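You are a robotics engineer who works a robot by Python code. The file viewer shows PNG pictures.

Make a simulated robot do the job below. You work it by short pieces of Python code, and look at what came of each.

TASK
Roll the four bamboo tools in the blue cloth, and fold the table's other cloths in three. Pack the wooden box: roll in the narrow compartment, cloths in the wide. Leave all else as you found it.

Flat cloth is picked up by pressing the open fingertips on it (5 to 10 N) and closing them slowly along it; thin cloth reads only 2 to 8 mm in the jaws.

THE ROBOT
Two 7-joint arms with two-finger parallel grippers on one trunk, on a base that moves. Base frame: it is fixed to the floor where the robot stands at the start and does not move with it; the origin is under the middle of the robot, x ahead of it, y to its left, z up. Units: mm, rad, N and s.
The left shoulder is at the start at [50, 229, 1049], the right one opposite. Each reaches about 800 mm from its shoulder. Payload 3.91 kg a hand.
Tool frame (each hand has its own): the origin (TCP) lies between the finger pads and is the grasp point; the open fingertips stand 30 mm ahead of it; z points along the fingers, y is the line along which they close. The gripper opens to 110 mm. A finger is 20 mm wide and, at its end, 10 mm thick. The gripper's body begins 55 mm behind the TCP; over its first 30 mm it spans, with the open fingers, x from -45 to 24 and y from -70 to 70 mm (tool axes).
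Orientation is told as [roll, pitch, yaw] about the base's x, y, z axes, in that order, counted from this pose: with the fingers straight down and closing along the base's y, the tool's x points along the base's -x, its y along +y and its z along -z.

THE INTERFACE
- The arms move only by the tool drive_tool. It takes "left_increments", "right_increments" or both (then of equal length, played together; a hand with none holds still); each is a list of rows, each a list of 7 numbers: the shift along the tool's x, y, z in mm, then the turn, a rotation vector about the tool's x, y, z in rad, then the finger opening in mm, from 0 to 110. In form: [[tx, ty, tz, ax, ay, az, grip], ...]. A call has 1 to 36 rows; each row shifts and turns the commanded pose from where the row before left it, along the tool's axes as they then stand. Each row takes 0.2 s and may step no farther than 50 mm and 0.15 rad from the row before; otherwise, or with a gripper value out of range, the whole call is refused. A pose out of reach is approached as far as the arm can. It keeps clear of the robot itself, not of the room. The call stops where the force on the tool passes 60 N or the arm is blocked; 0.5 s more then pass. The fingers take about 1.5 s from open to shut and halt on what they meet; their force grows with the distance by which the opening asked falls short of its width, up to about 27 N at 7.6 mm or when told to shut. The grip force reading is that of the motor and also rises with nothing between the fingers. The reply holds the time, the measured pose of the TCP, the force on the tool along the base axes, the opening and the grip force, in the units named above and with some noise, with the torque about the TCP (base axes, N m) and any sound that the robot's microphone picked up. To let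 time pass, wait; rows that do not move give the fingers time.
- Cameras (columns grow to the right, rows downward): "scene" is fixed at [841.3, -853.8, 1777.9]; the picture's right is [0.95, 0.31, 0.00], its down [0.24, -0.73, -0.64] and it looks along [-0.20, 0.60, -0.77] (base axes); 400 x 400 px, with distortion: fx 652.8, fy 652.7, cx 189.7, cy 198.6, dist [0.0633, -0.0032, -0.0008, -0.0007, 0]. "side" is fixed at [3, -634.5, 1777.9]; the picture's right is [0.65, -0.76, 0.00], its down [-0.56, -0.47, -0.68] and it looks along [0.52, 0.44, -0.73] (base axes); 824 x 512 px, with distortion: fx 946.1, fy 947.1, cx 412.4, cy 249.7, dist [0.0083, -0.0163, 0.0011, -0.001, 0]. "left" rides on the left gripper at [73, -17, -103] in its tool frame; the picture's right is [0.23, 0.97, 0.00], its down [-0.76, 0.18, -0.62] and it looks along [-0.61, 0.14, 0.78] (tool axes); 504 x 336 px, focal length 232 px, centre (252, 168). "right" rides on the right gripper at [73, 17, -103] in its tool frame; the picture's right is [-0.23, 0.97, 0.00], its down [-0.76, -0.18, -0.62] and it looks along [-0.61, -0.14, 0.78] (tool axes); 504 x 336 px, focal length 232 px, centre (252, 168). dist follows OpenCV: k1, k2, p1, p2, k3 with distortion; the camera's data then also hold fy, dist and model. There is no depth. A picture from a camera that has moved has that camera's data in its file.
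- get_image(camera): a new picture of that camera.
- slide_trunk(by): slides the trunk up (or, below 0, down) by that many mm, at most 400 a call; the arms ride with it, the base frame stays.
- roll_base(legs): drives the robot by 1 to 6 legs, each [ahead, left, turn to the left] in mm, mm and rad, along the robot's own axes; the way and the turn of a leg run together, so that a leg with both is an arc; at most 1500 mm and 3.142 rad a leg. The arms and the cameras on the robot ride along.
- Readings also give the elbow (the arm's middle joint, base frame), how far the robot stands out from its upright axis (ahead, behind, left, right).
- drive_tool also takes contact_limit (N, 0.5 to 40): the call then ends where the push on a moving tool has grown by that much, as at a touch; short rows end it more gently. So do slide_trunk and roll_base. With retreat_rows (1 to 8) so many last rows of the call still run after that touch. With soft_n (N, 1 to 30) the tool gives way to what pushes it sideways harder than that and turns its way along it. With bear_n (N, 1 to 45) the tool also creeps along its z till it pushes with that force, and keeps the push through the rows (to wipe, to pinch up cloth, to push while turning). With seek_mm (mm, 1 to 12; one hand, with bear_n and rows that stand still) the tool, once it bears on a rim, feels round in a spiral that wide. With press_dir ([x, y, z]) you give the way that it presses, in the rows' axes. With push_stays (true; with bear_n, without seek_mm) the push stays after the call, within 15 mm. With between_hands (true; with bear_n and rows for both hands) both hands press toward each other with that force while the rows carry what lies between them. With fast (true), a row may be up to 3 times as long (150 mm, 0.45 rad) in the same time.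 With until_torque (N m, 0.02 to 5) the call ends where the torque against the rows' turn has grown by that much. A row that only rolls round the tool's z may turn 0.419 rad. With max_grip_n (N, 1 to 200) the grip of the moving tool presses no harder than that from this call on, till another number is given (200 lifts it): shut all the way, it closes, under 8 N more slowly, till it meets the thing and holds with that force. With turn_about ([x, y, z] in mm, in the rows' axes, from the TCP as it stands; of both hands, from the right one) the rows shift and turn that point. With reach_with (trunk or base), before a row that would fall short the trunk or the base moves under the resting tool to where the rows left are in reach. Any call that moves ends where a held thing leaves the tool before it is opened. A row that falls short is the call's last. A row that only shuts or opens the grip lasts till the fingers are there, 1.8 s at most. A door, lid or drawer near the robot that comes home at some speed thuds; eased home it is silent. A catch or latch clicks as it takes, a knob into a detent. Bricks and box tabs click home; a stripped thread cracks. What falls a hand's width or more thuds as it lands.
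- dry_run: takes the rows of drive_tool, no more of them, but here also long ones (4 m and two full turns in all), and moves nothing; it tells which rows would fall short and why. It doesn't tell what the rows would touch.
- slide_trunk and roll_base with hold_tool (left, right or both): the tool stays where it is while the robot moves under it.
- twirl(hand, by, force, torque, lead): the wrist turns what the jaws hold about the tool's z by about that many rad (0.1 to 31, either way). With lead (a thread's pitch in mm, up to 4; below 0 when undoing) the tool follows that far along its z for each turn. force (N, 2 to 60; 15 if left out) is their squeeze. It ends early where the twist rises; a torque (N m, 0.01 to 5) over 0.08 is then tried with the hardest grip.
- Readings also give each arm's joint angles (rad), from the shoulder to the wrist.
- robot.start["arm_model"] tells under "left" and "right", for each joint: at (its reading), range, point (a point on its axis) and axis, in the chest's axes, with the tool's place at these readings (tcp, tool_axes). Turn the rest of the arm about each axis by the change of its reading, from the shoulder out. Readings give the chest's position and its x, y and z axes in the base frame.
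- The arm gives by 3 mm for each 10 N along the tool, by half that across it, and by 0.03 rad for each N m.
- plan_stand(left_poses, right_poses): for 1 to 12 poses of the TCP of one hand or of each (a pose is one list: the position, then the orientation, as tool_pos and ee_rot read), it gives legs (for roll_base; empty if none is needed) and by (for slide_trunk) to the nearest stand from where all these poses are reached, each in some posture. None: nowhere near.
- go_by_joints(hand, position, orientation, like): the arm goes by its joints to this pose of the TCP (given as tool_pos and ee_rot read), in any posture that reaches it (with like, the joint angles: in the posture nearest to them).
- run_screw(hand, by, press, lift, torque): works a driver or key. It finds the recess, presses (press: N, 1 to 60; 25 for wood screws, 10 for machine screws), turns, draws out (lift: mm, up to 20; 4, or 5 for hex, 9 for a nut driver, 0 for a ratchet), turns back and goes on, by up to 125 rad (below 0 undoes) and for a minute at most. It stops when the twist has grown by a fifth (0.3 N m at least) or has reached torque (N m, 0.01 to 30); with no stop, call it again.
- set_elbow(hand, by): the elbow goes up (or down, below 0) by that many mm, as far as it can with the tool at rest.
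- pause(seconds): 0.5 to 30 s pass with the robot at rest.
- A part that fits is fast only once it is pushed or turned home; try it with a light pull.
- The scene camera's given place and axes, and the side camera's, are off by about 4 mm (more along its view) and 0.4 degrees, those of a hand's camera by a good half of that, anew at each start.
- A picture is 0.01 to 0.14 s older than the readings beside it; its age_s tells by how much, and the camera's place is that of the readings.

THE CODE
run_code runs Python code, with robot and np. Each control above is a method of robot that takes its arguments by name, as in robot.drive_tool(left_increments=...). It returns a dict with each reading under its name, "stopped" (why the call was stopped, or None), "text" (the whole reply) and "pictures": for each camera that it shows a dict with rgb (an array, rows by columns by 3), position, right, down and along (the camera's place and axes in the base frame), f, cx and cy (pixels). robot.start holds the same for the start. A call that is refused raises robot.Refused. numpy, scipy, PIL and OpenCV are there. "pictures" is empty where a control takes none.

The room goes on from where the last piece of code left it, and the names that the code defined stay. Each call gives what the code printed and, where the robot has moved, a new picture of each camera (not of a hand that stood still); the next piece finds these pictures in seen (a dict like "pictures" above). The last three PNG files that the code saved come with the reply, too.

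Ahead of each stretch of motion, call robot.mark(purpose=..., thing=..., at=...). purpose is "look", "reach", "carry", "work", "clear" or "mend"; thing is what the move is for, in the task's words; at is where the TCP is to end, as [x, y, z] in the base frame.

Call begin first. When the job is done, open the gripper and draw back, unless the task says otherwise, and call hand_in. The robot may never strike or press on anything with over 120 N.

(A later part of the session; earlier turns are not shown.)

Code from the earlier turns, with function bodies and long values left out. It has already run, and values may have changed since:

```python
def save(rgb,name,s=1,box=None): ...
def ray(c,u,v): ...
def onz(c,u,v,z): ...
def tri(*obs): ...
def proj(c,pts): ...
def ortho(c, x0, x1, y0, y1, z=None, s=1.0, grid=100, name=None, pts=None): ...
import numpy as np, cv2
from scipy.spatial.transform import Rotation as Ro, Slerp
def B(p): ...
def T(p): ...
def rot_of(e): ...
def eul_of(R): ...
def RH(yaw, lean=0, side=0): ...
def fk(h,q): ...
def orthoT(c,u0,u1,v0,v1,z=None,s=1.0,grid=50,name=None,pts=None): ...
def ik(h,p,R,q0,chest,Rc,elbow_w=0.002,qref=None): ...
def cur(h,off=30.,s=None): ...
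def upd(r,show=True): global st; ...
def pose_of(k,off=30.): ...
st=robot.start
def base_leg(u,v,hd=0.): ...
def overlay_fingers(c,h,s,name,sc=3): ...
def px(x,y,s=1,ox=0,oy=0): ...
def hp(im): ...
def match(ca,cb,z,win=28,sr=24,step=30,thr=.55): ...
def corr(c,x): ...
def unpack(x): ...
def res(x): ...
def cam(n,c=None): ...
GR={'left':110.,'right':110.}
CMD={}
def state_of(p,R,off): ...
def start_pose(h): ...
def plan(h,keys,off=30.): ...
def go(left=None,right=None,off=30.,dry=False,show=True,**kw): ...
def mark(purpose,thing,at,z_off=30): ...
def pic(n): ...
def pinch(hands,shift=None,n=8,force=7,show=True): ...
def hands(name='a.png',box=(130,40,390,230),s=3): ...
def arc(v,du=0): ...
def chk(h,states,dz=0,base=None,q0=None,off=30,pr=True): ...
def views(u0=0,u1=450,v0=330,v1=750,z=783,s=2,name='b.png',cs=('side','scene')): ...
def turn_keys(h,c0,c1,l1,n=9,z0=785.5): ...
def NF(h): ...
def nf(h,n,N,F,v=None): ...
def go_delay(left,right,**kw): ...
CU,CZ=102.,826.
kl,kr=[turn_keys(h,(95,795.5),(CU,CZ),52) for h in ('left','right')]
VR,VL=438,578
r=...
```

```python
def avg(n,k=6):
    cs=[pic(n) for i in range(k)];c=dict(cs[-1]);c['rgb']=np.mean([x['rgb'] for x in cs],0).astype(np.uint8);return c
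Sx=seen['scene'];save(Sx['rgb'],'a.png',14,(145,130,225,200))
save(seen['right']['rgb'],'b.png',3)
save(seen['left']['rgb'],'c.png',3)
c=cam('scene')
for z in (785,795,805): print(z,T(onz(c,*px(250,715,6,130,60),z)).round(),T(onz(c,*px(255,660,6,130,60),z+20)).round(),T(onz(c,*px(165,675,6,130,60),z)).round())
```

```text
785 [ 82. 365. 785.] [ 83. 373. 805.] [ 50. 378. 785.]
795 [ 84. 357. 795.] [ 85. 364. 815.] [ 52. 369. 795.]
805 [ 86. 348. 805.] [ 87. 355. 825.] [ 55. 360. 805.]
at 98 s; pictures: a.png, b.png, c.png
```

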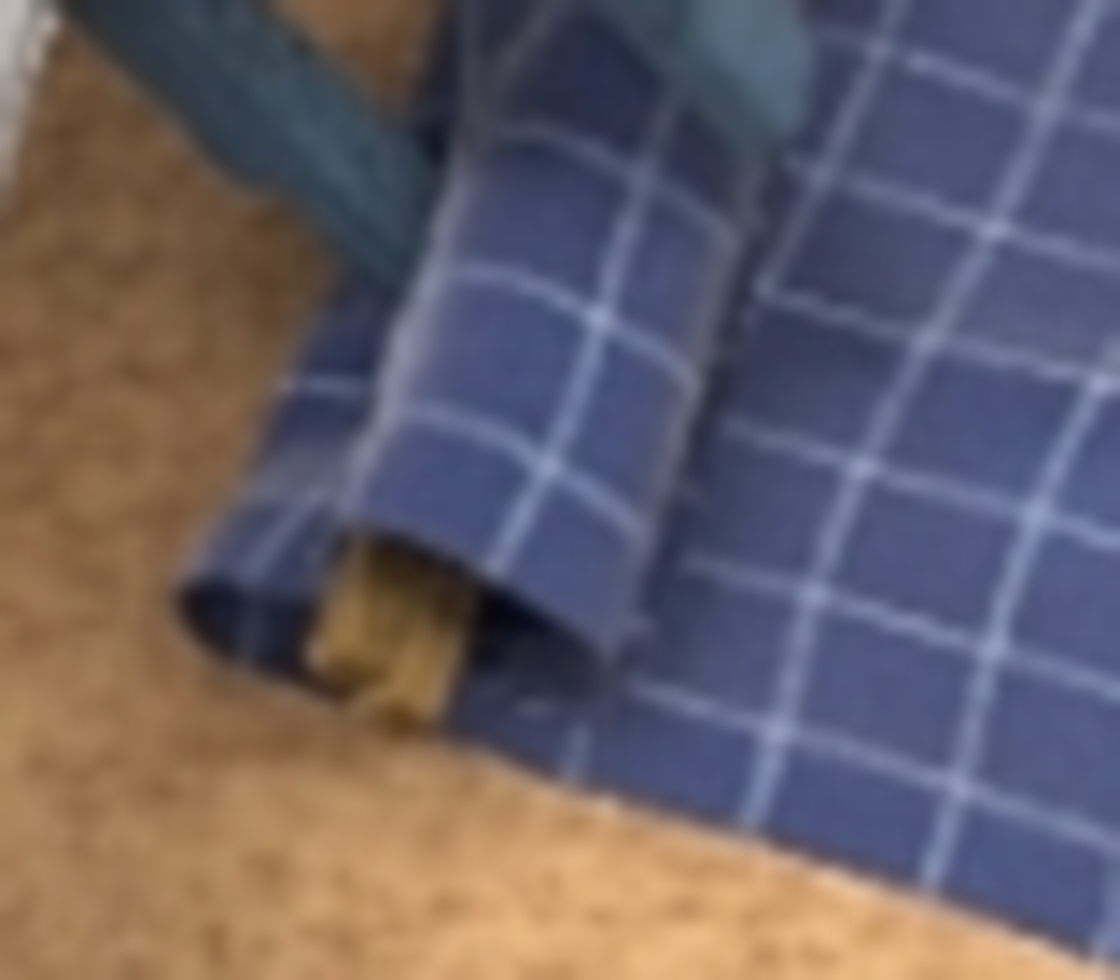

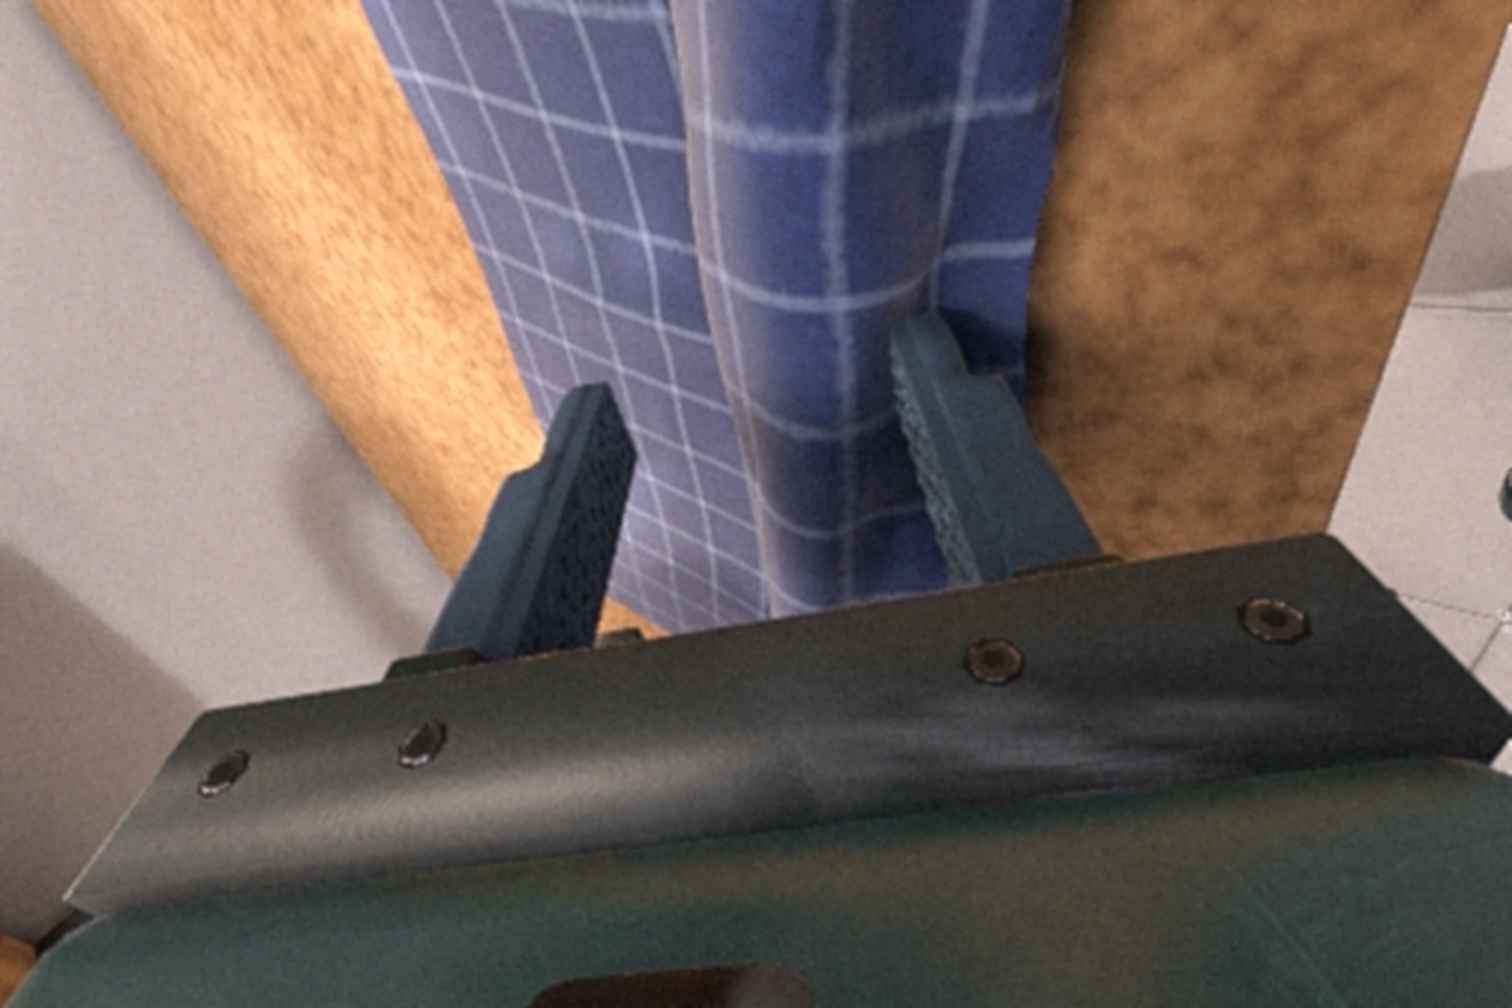

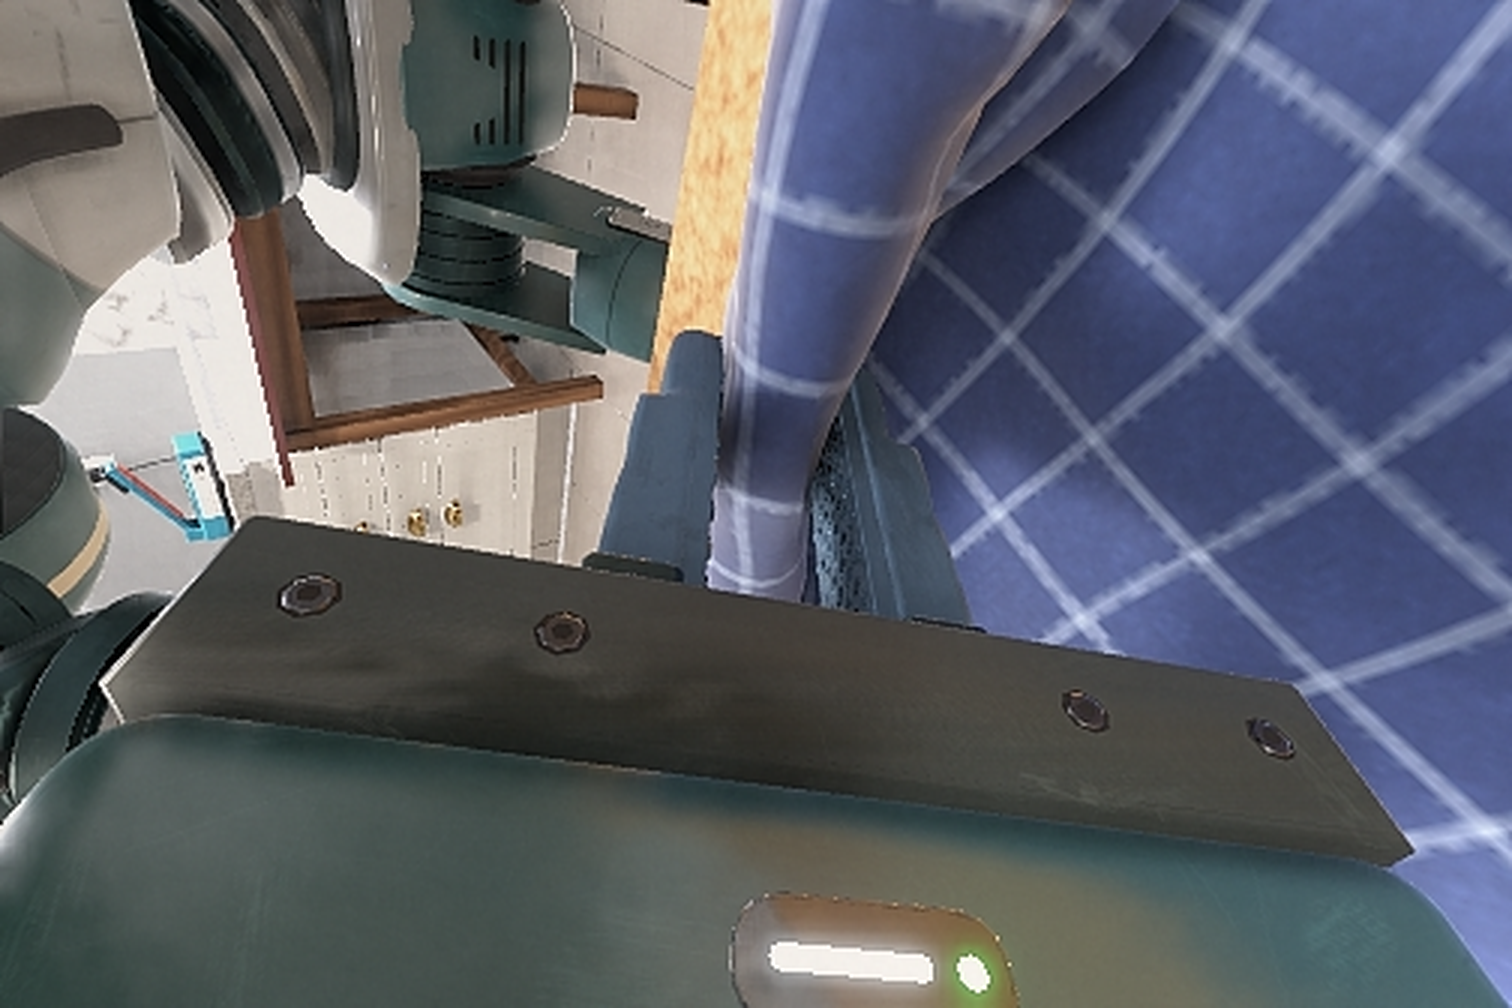

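```python
# the commanded pose is where the last rows left it (about 12 mm deeper than measured)
_sp=start_pose
def start_pose(h):
    pm,Rm=np.array(st[h+'_tool_pos']),rot_of(st[h+'_ee_rot'])
    F=np.array(st[h+'_wrist_force'])
    if np.linalg.norm(F)>3:
        z=Rm[:,2];Fz=z*(F@z);pm=pm-Fz*.4-(F-Fz)*.2
    if h in CMD:
        p,R=CMD[h];w=Ro.from_matrix(Rm@R.T).as_rotvec()
        if np.linalg.norm(w)<.035: return pm,Ro.from_rotvec(w*.3).as_matrix()@R
    return pm,Rm
mark('mend','blue cloth with tools',[88,440,830])
r=go(right=[(3,[92,440,836,90,-36,0],62),(6,[88,440,835,90,-5,0],84)])
save(pic('scene')['rgb'],'a.png',8,(135,70,275,210))
orthoT(pic('right'),20,200,350,560,z=795,s=4,grid=10,name='b.png')
```

```text
l tip [ 93.9 578.5 820.1 -89.7  52.2   0.2  20.4] F [-0.2  0.9 -0.4] g 15.9 q [ 1.44  0.14 -1.69  1.    2.25 -1.98 -0.62] el [  60.  789. 1010.]
r tip [ 89.4 438.3 836.3  89.8  -5.2   0.1  83.8] F [-0.6 -0.2 -0.2] g 0.1 q [ 1.82  0.6  -1.82  2.09  1.6  -1.37 -0.09] el [  16.  148. 1111.]
t 101.0 base [-298.  535.] 0.3 chest z 1050.7
at 102 s; pictures: scene, right, side, a.png, b.png
```

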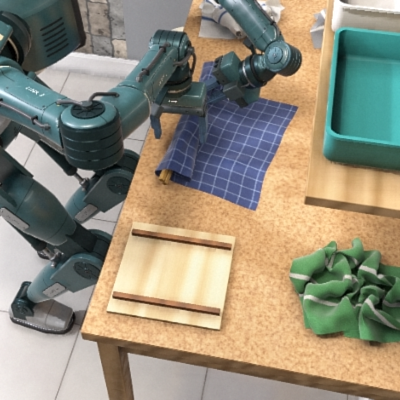

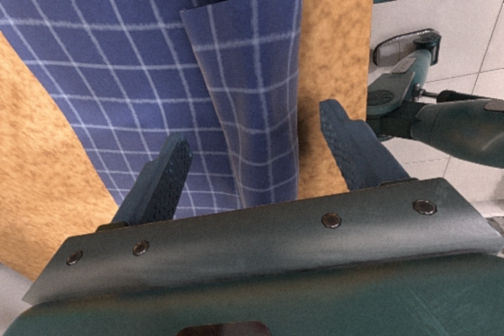

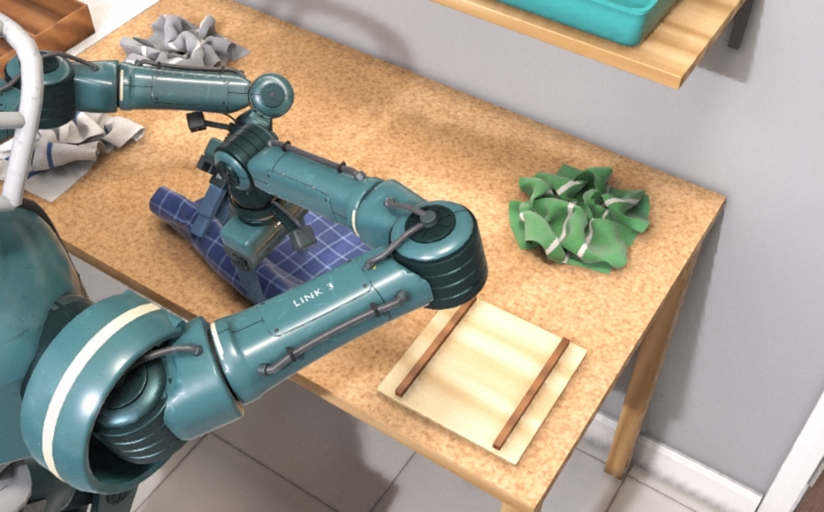

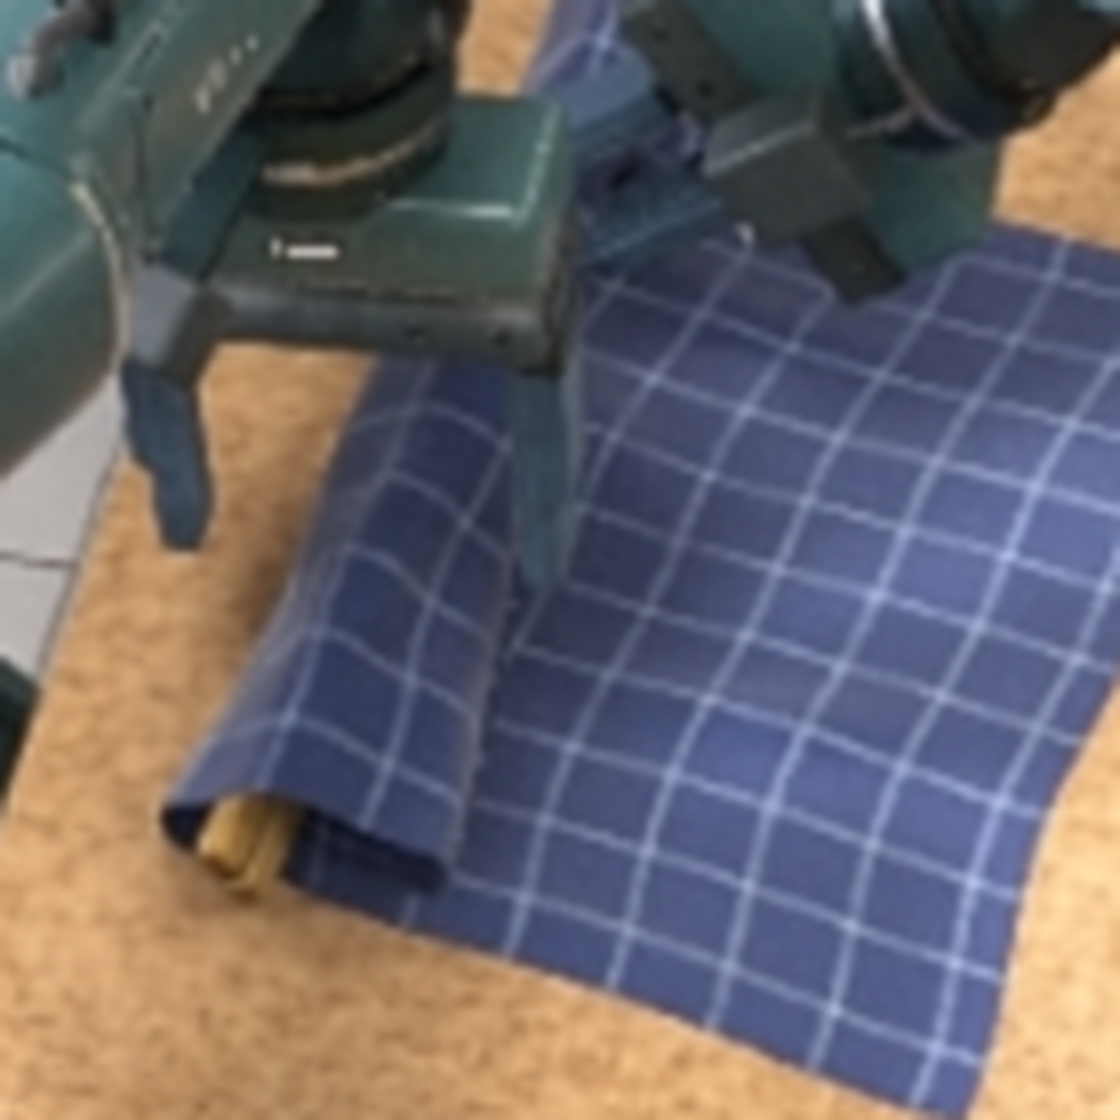

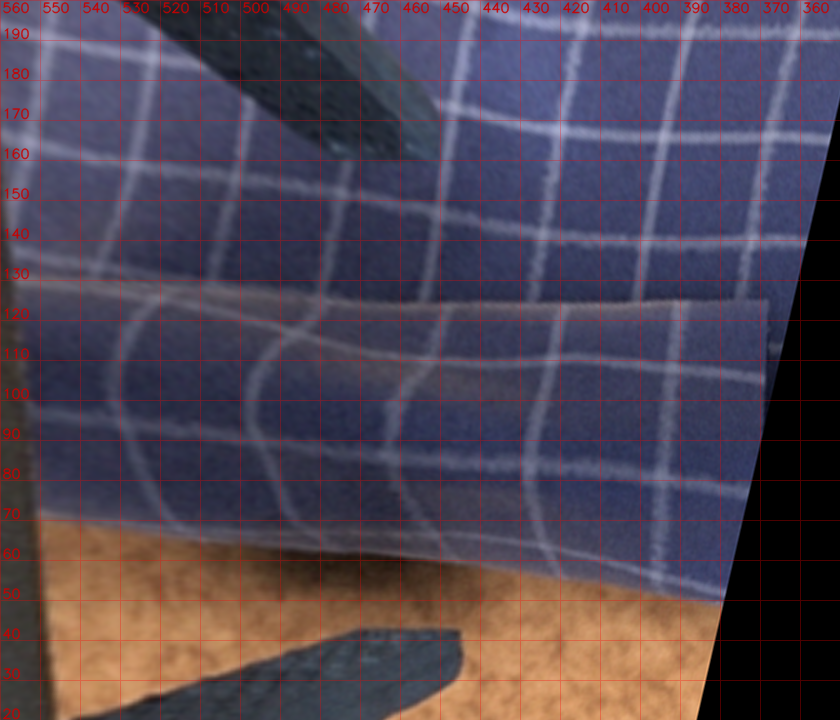

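```python
c=cam('scene')
for z in (783,790,800): print(z,[T(onz(c,*px(*p,8,135,70),z)).round()[:2] for p in ((215,865),(245,892),(165,820),(290,882),(440,885),(260,795))])
save(seen['scene']['rgb'],'a.png',20,(148,155,203,195))
save(seen['side']['rgb'],'b.png',5,(130,160,380,330))
```

```text
783 [array([ 62., 366.]), array([ 71., 358.]), array([ 46., 379.]), array([ 82., 364.]), array([119., 371.]), array([ 68., 392.])]
790 [array([ 63., 360.]), array([ 73., 352.]), array([ 47., 372.]), array([ 83., 358.]), array([120., 364.]), array([ 69., 386.])]
800 [array([ 65., 351.]), array([ 75., 344.]), array([ 50., 364.]), array([ 85., 349.]), array([122., 356.]), array([ 71., 377.])]
at 102 s; pictures: a.png, b.png
```

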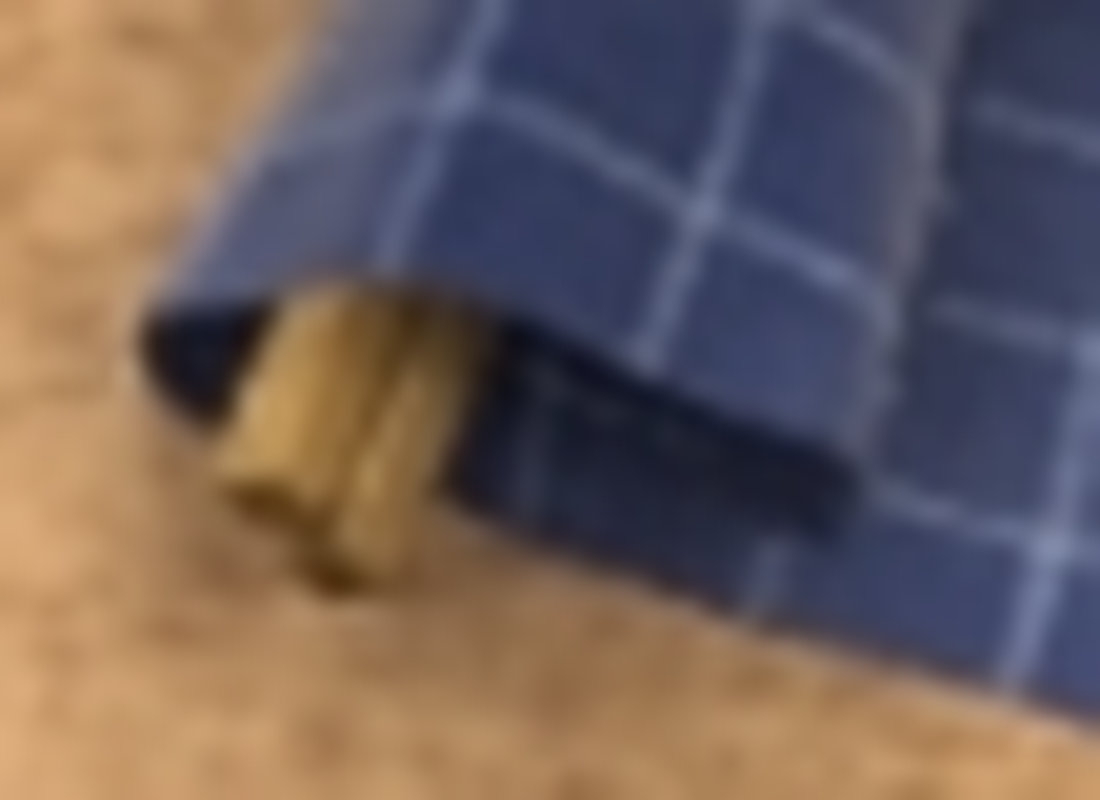

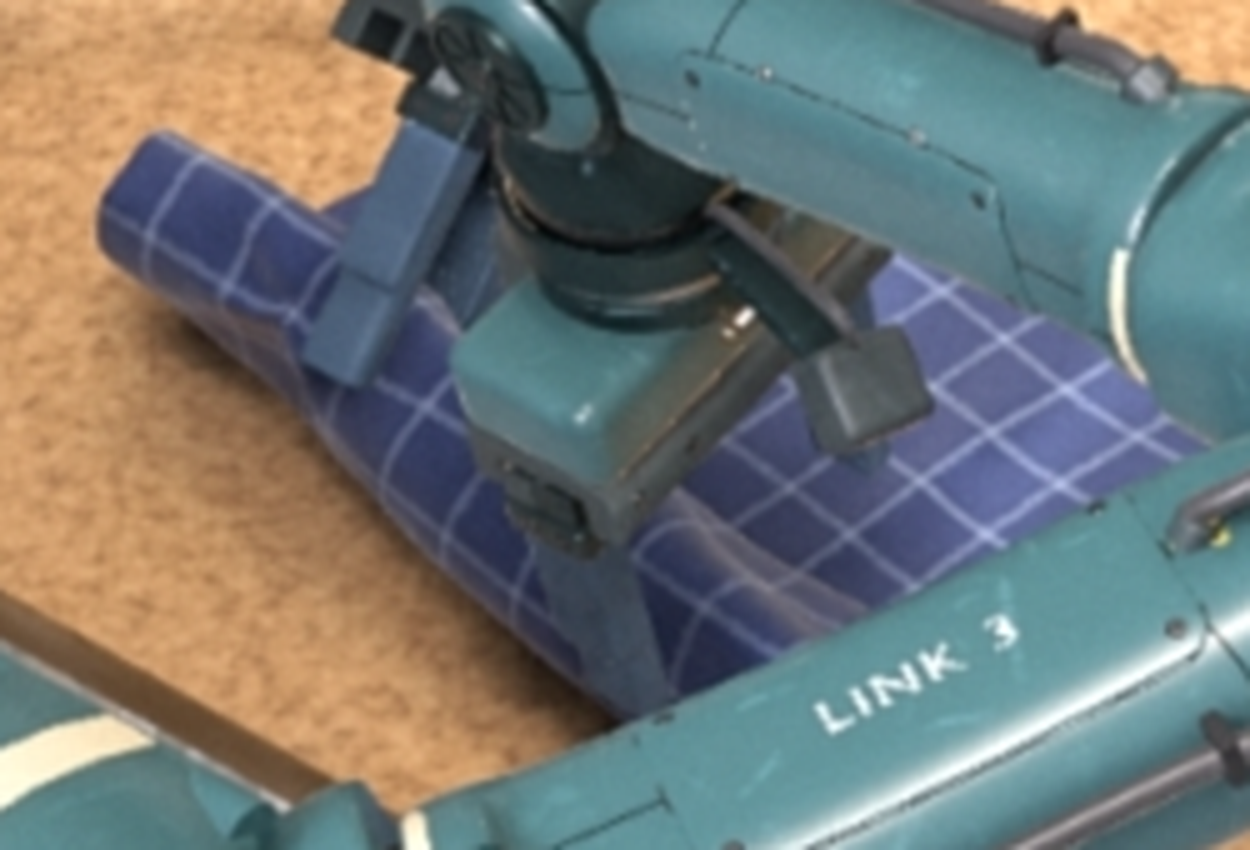

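```python
mark('mend','bamboo sticks',[67,338,784])
r=go(right=[(5,[72,352,828,90,0,0],8),(5,[67,337,784.5],0)],left=[(5,[94,578.5,814,-90,52,0]),(5,[94,578.5,806])],max_grip_n=8)
save(pic('right')['rgb'],'a.png',3)
save(pic('scene')['rgb'],'b.png',10,(135,120,235,210))
```

```text
l tip [ 94.6 578.1 805.4 -90.2  52.1   0.1  21.4] F [-0.4  0.5 -0.3] g 9.1 q [ 1.42  0.13 -1.7   0.97  2.23 -1.96 -0.65] el [  60.  786. 1002.]
r tip [ 67.3 336.8 784.1  89.8  -0.2   0.2  47.9] F [-0.3  0.1 -0.3] g 0.0 q [ 1.74  0.94 -1.93  2.19  1.52 -1.33 -0.32] el [ -45.   68. 1077.]
t 104.8 base [-298.  535.] 0.3 chest z 1051.1
at 106 s; pictures: scene, right, left, side, a.png, b.png
```

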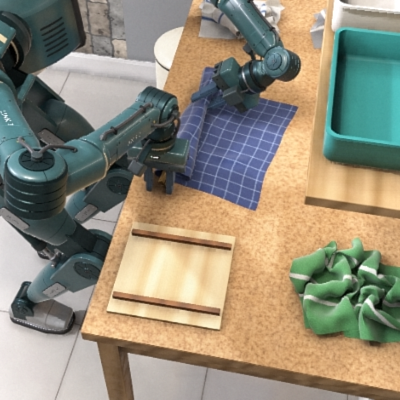

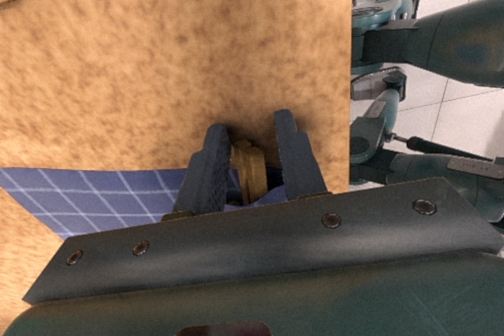

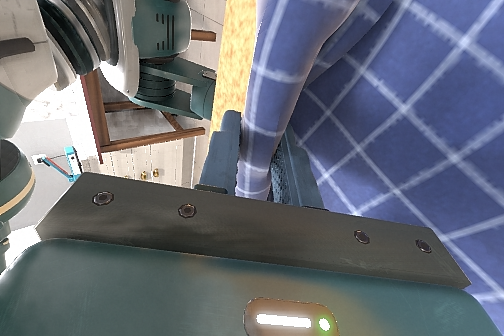

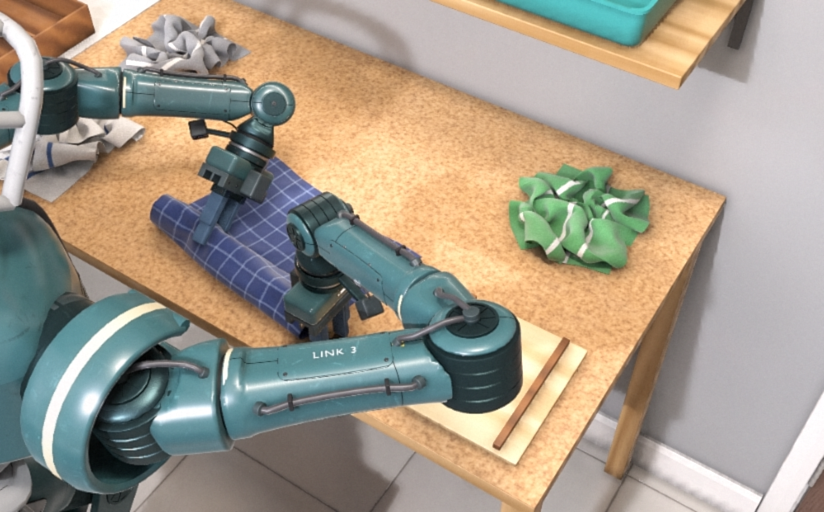

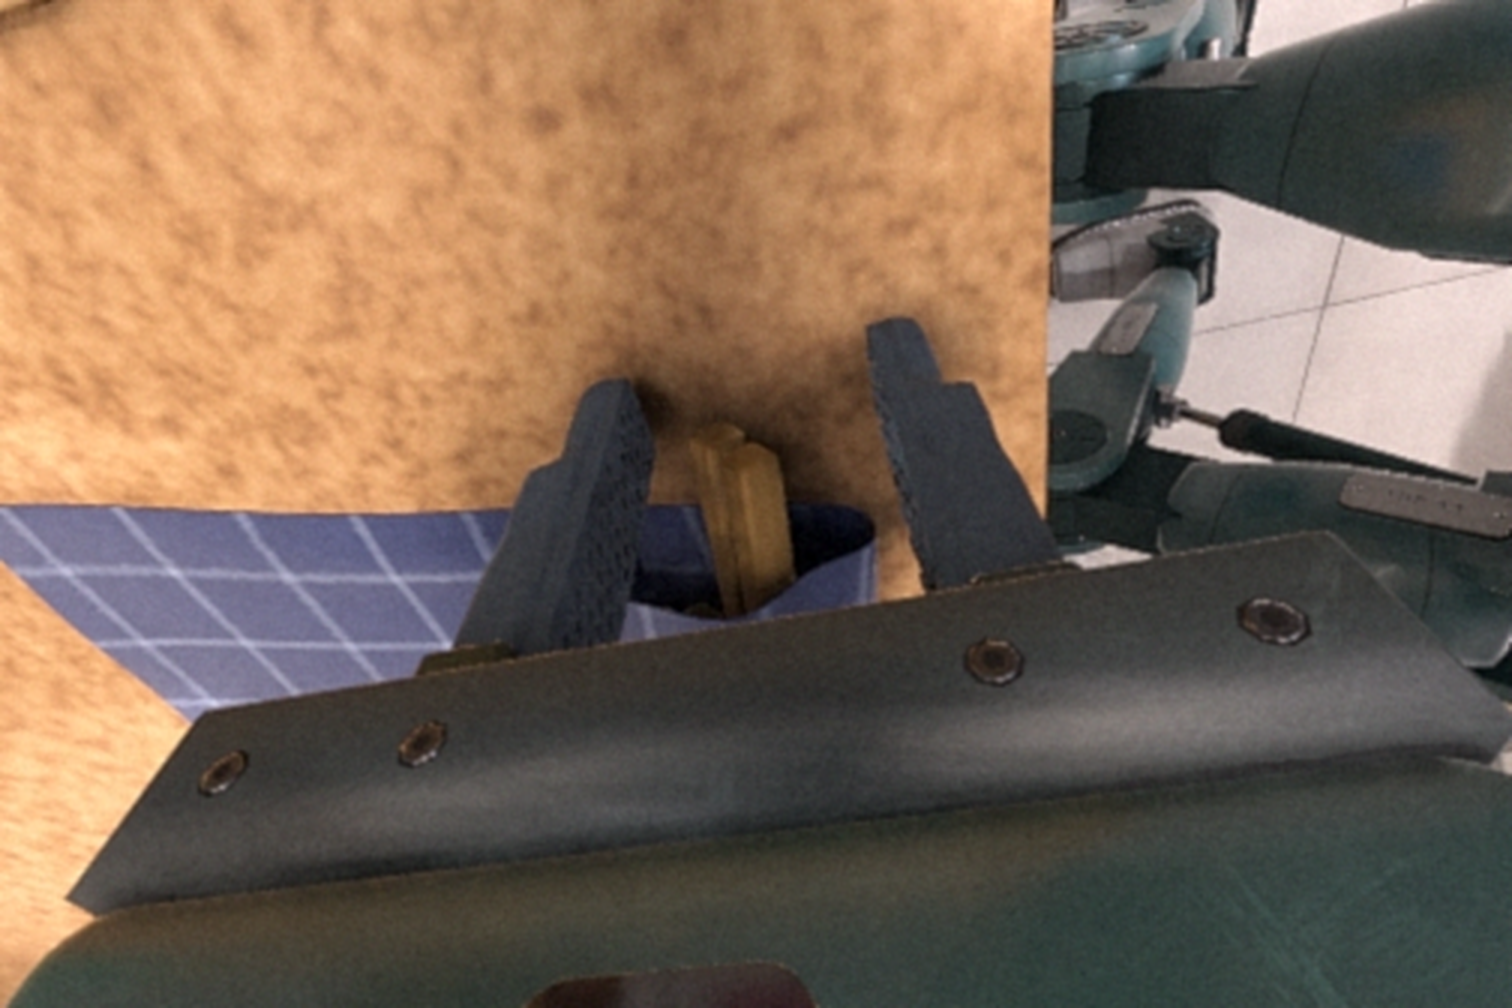

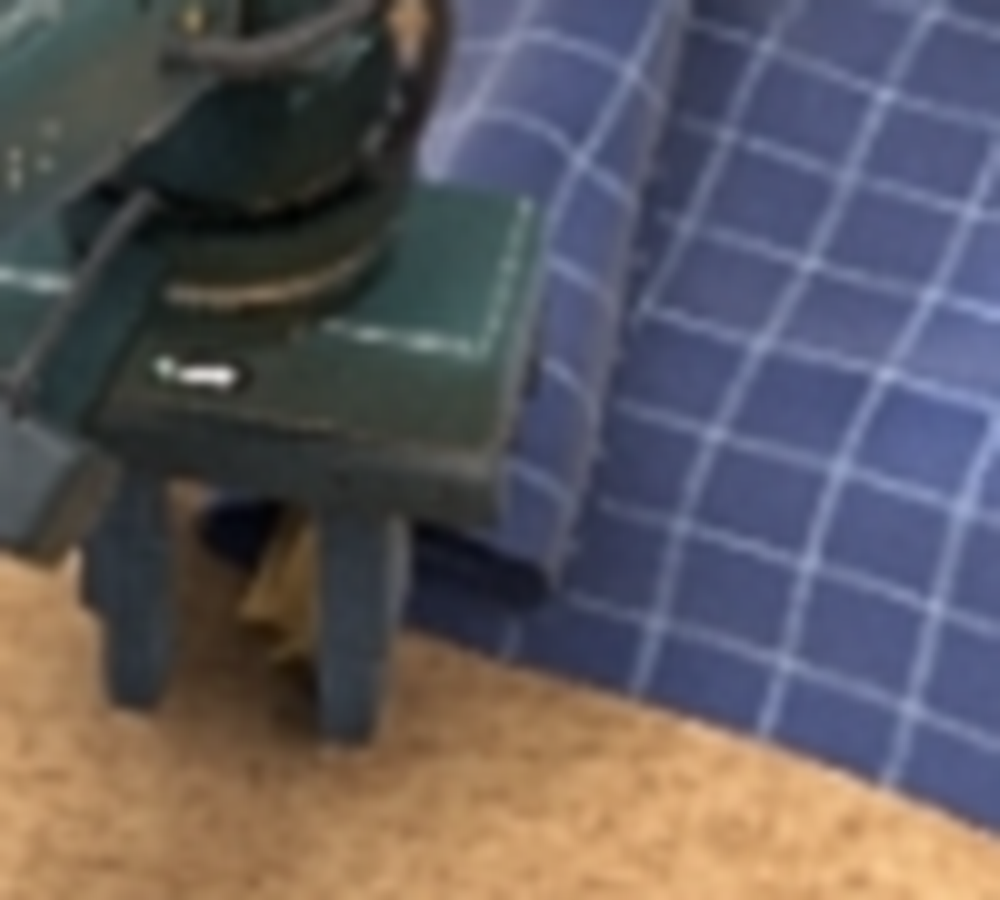

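```python
mark('mend','bamboo sticks',[70,381,784])
GR['right']=0.
r=go(right=[(2,[68,327,784.5],0),(3,None,0)],max_grip_n=200)
if r['right_opening']<3:
    r=go(right=[(10,[71,381,785],0)],contact_limit=22)
save(pic('right')['rgb'],'a.png',3)
save(pic('scene')['rgb'],'b.png',10,(135,120,235,210))
```

```text
l tip [ 94.5 578.4 805.5 -89.9  51.9  -0.3  18.1] F [ 0.2  0.2 -0.7] g 7.0 q [ 1.42  0.13 -1.7   0.97  2.22 -1.96 -0.65] el [  60.  786. 1003.]
r tip [ 68.2 327.2 784.3  89.8  -0.3   0.2   9.2] F [-0.2 -0.3 -0.5] g 27.1 q [ 1.74  0.97 -1.94  2.19  1.51 -1.33 -0.35] el [ -53.   62. 1076.]
t 108.1 base [-298.  535.] 0.3 chest z 1051.1
at 108 s; pictures: scene, right, left, side, a.png, b.png
```

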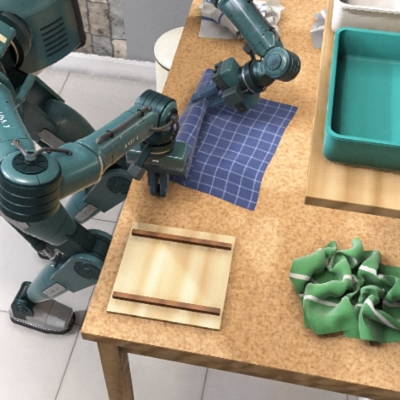

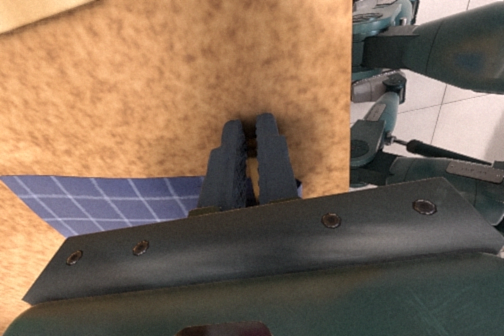

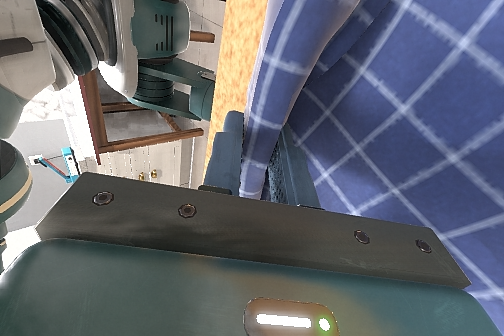

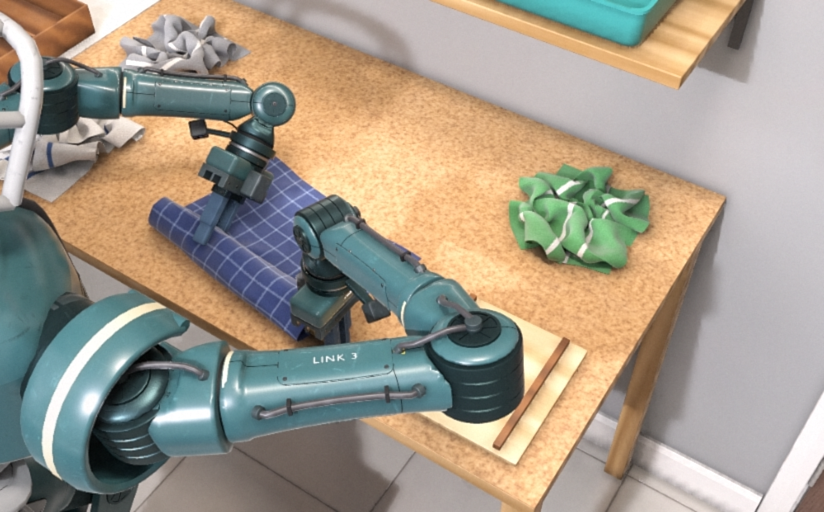

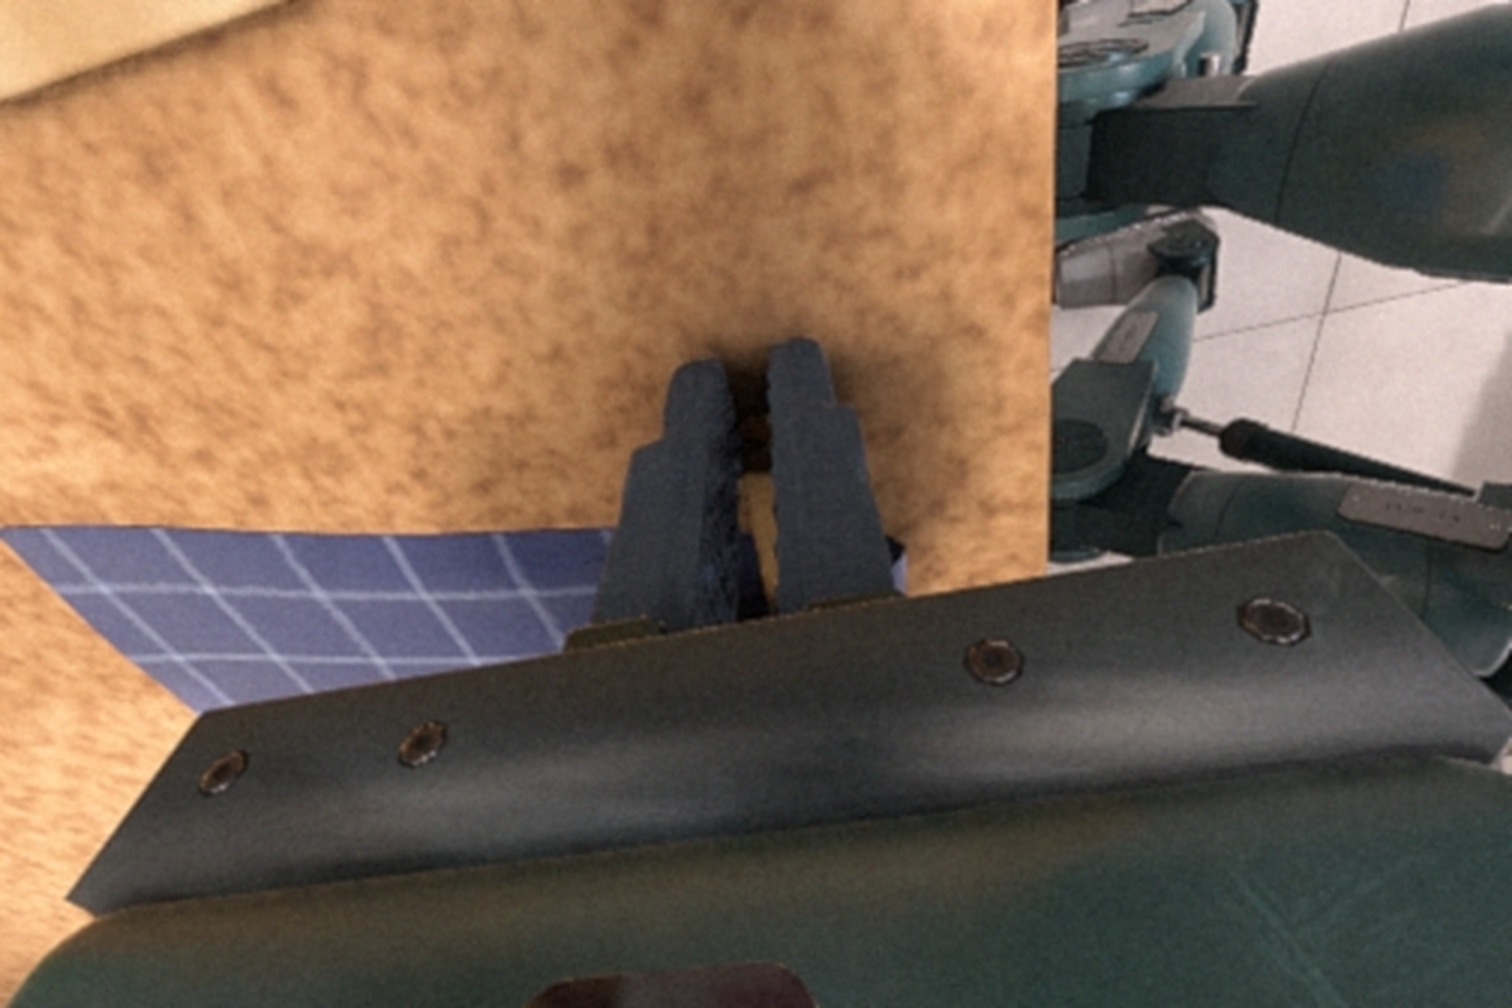

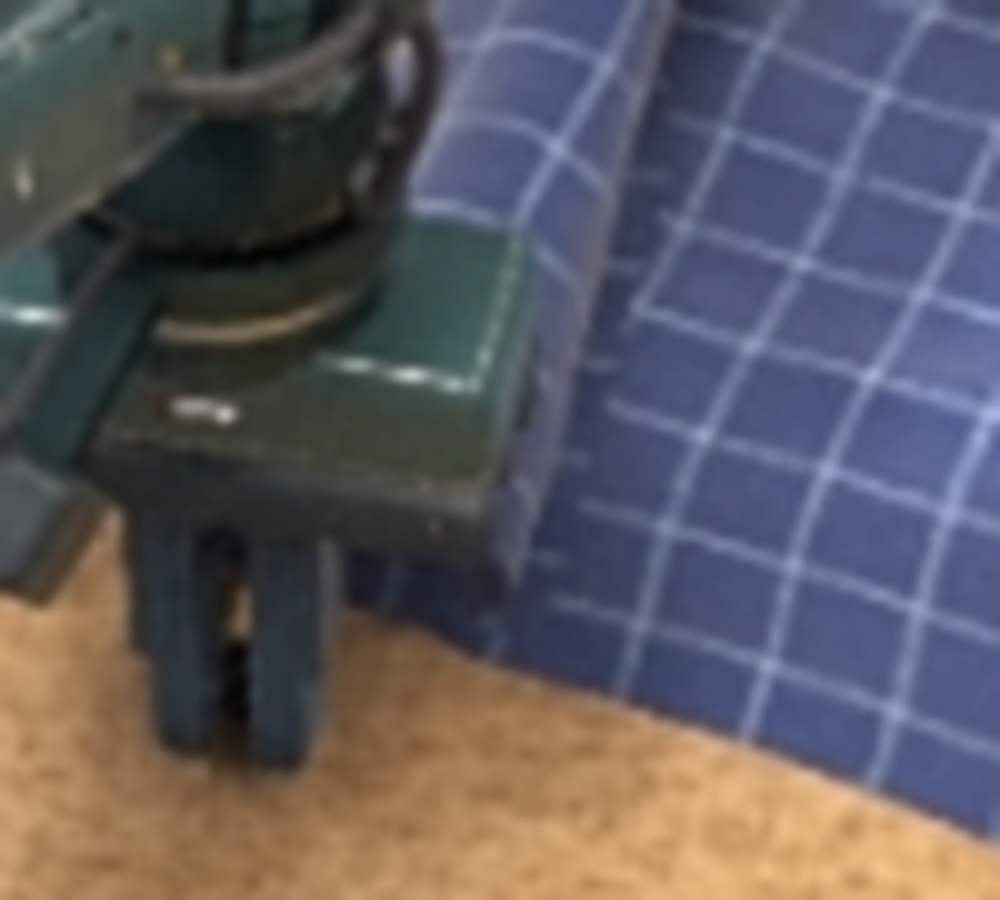

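```python
c=seen['right'];print([T(onz(c,*px(*p,3),z)).round() for p,z in (((755,475),803),((755,475),793),((755,420),793),((755,420),783))])
r=go(right=[(9,[73,376,785.5],0)],contact_limit=22)
save(pic('right')['rgb'],'a.png',3)
save(pic('scene')['rgb'],'b.png',10,(135,120,235,210))
```

```text
[array([ 70., 335., 803.]), array([ 72., 342., 793.]), array([ 69., 328., 793.]), array([ 70., 334., 783.])]
l tip [ 94.6 578.3 805.5 -89.9  51.9  -0.2  18.1] F [ 0.1  0.3 -0.9] g 6.3 q [ 1.42  0.13 -1.7   0.98  2.22 -1.96 -0.64] el [  60.  786. 1002.]
r tip [ 72.9 376.1 785.   89.8  -0.2   0.2   9.2] F [-0.3 -0.7 -0.6] g 27.4 q [ 1.73  0.8  -1.92  2.14  1.54 -1.32 -0.23] el [ -14.   99. 1081.]
t 110.7 base [-298.  535.] 0.3 chest z 1050.5
at 111 s; pictures: scene, right, side, a.png, b.png
```

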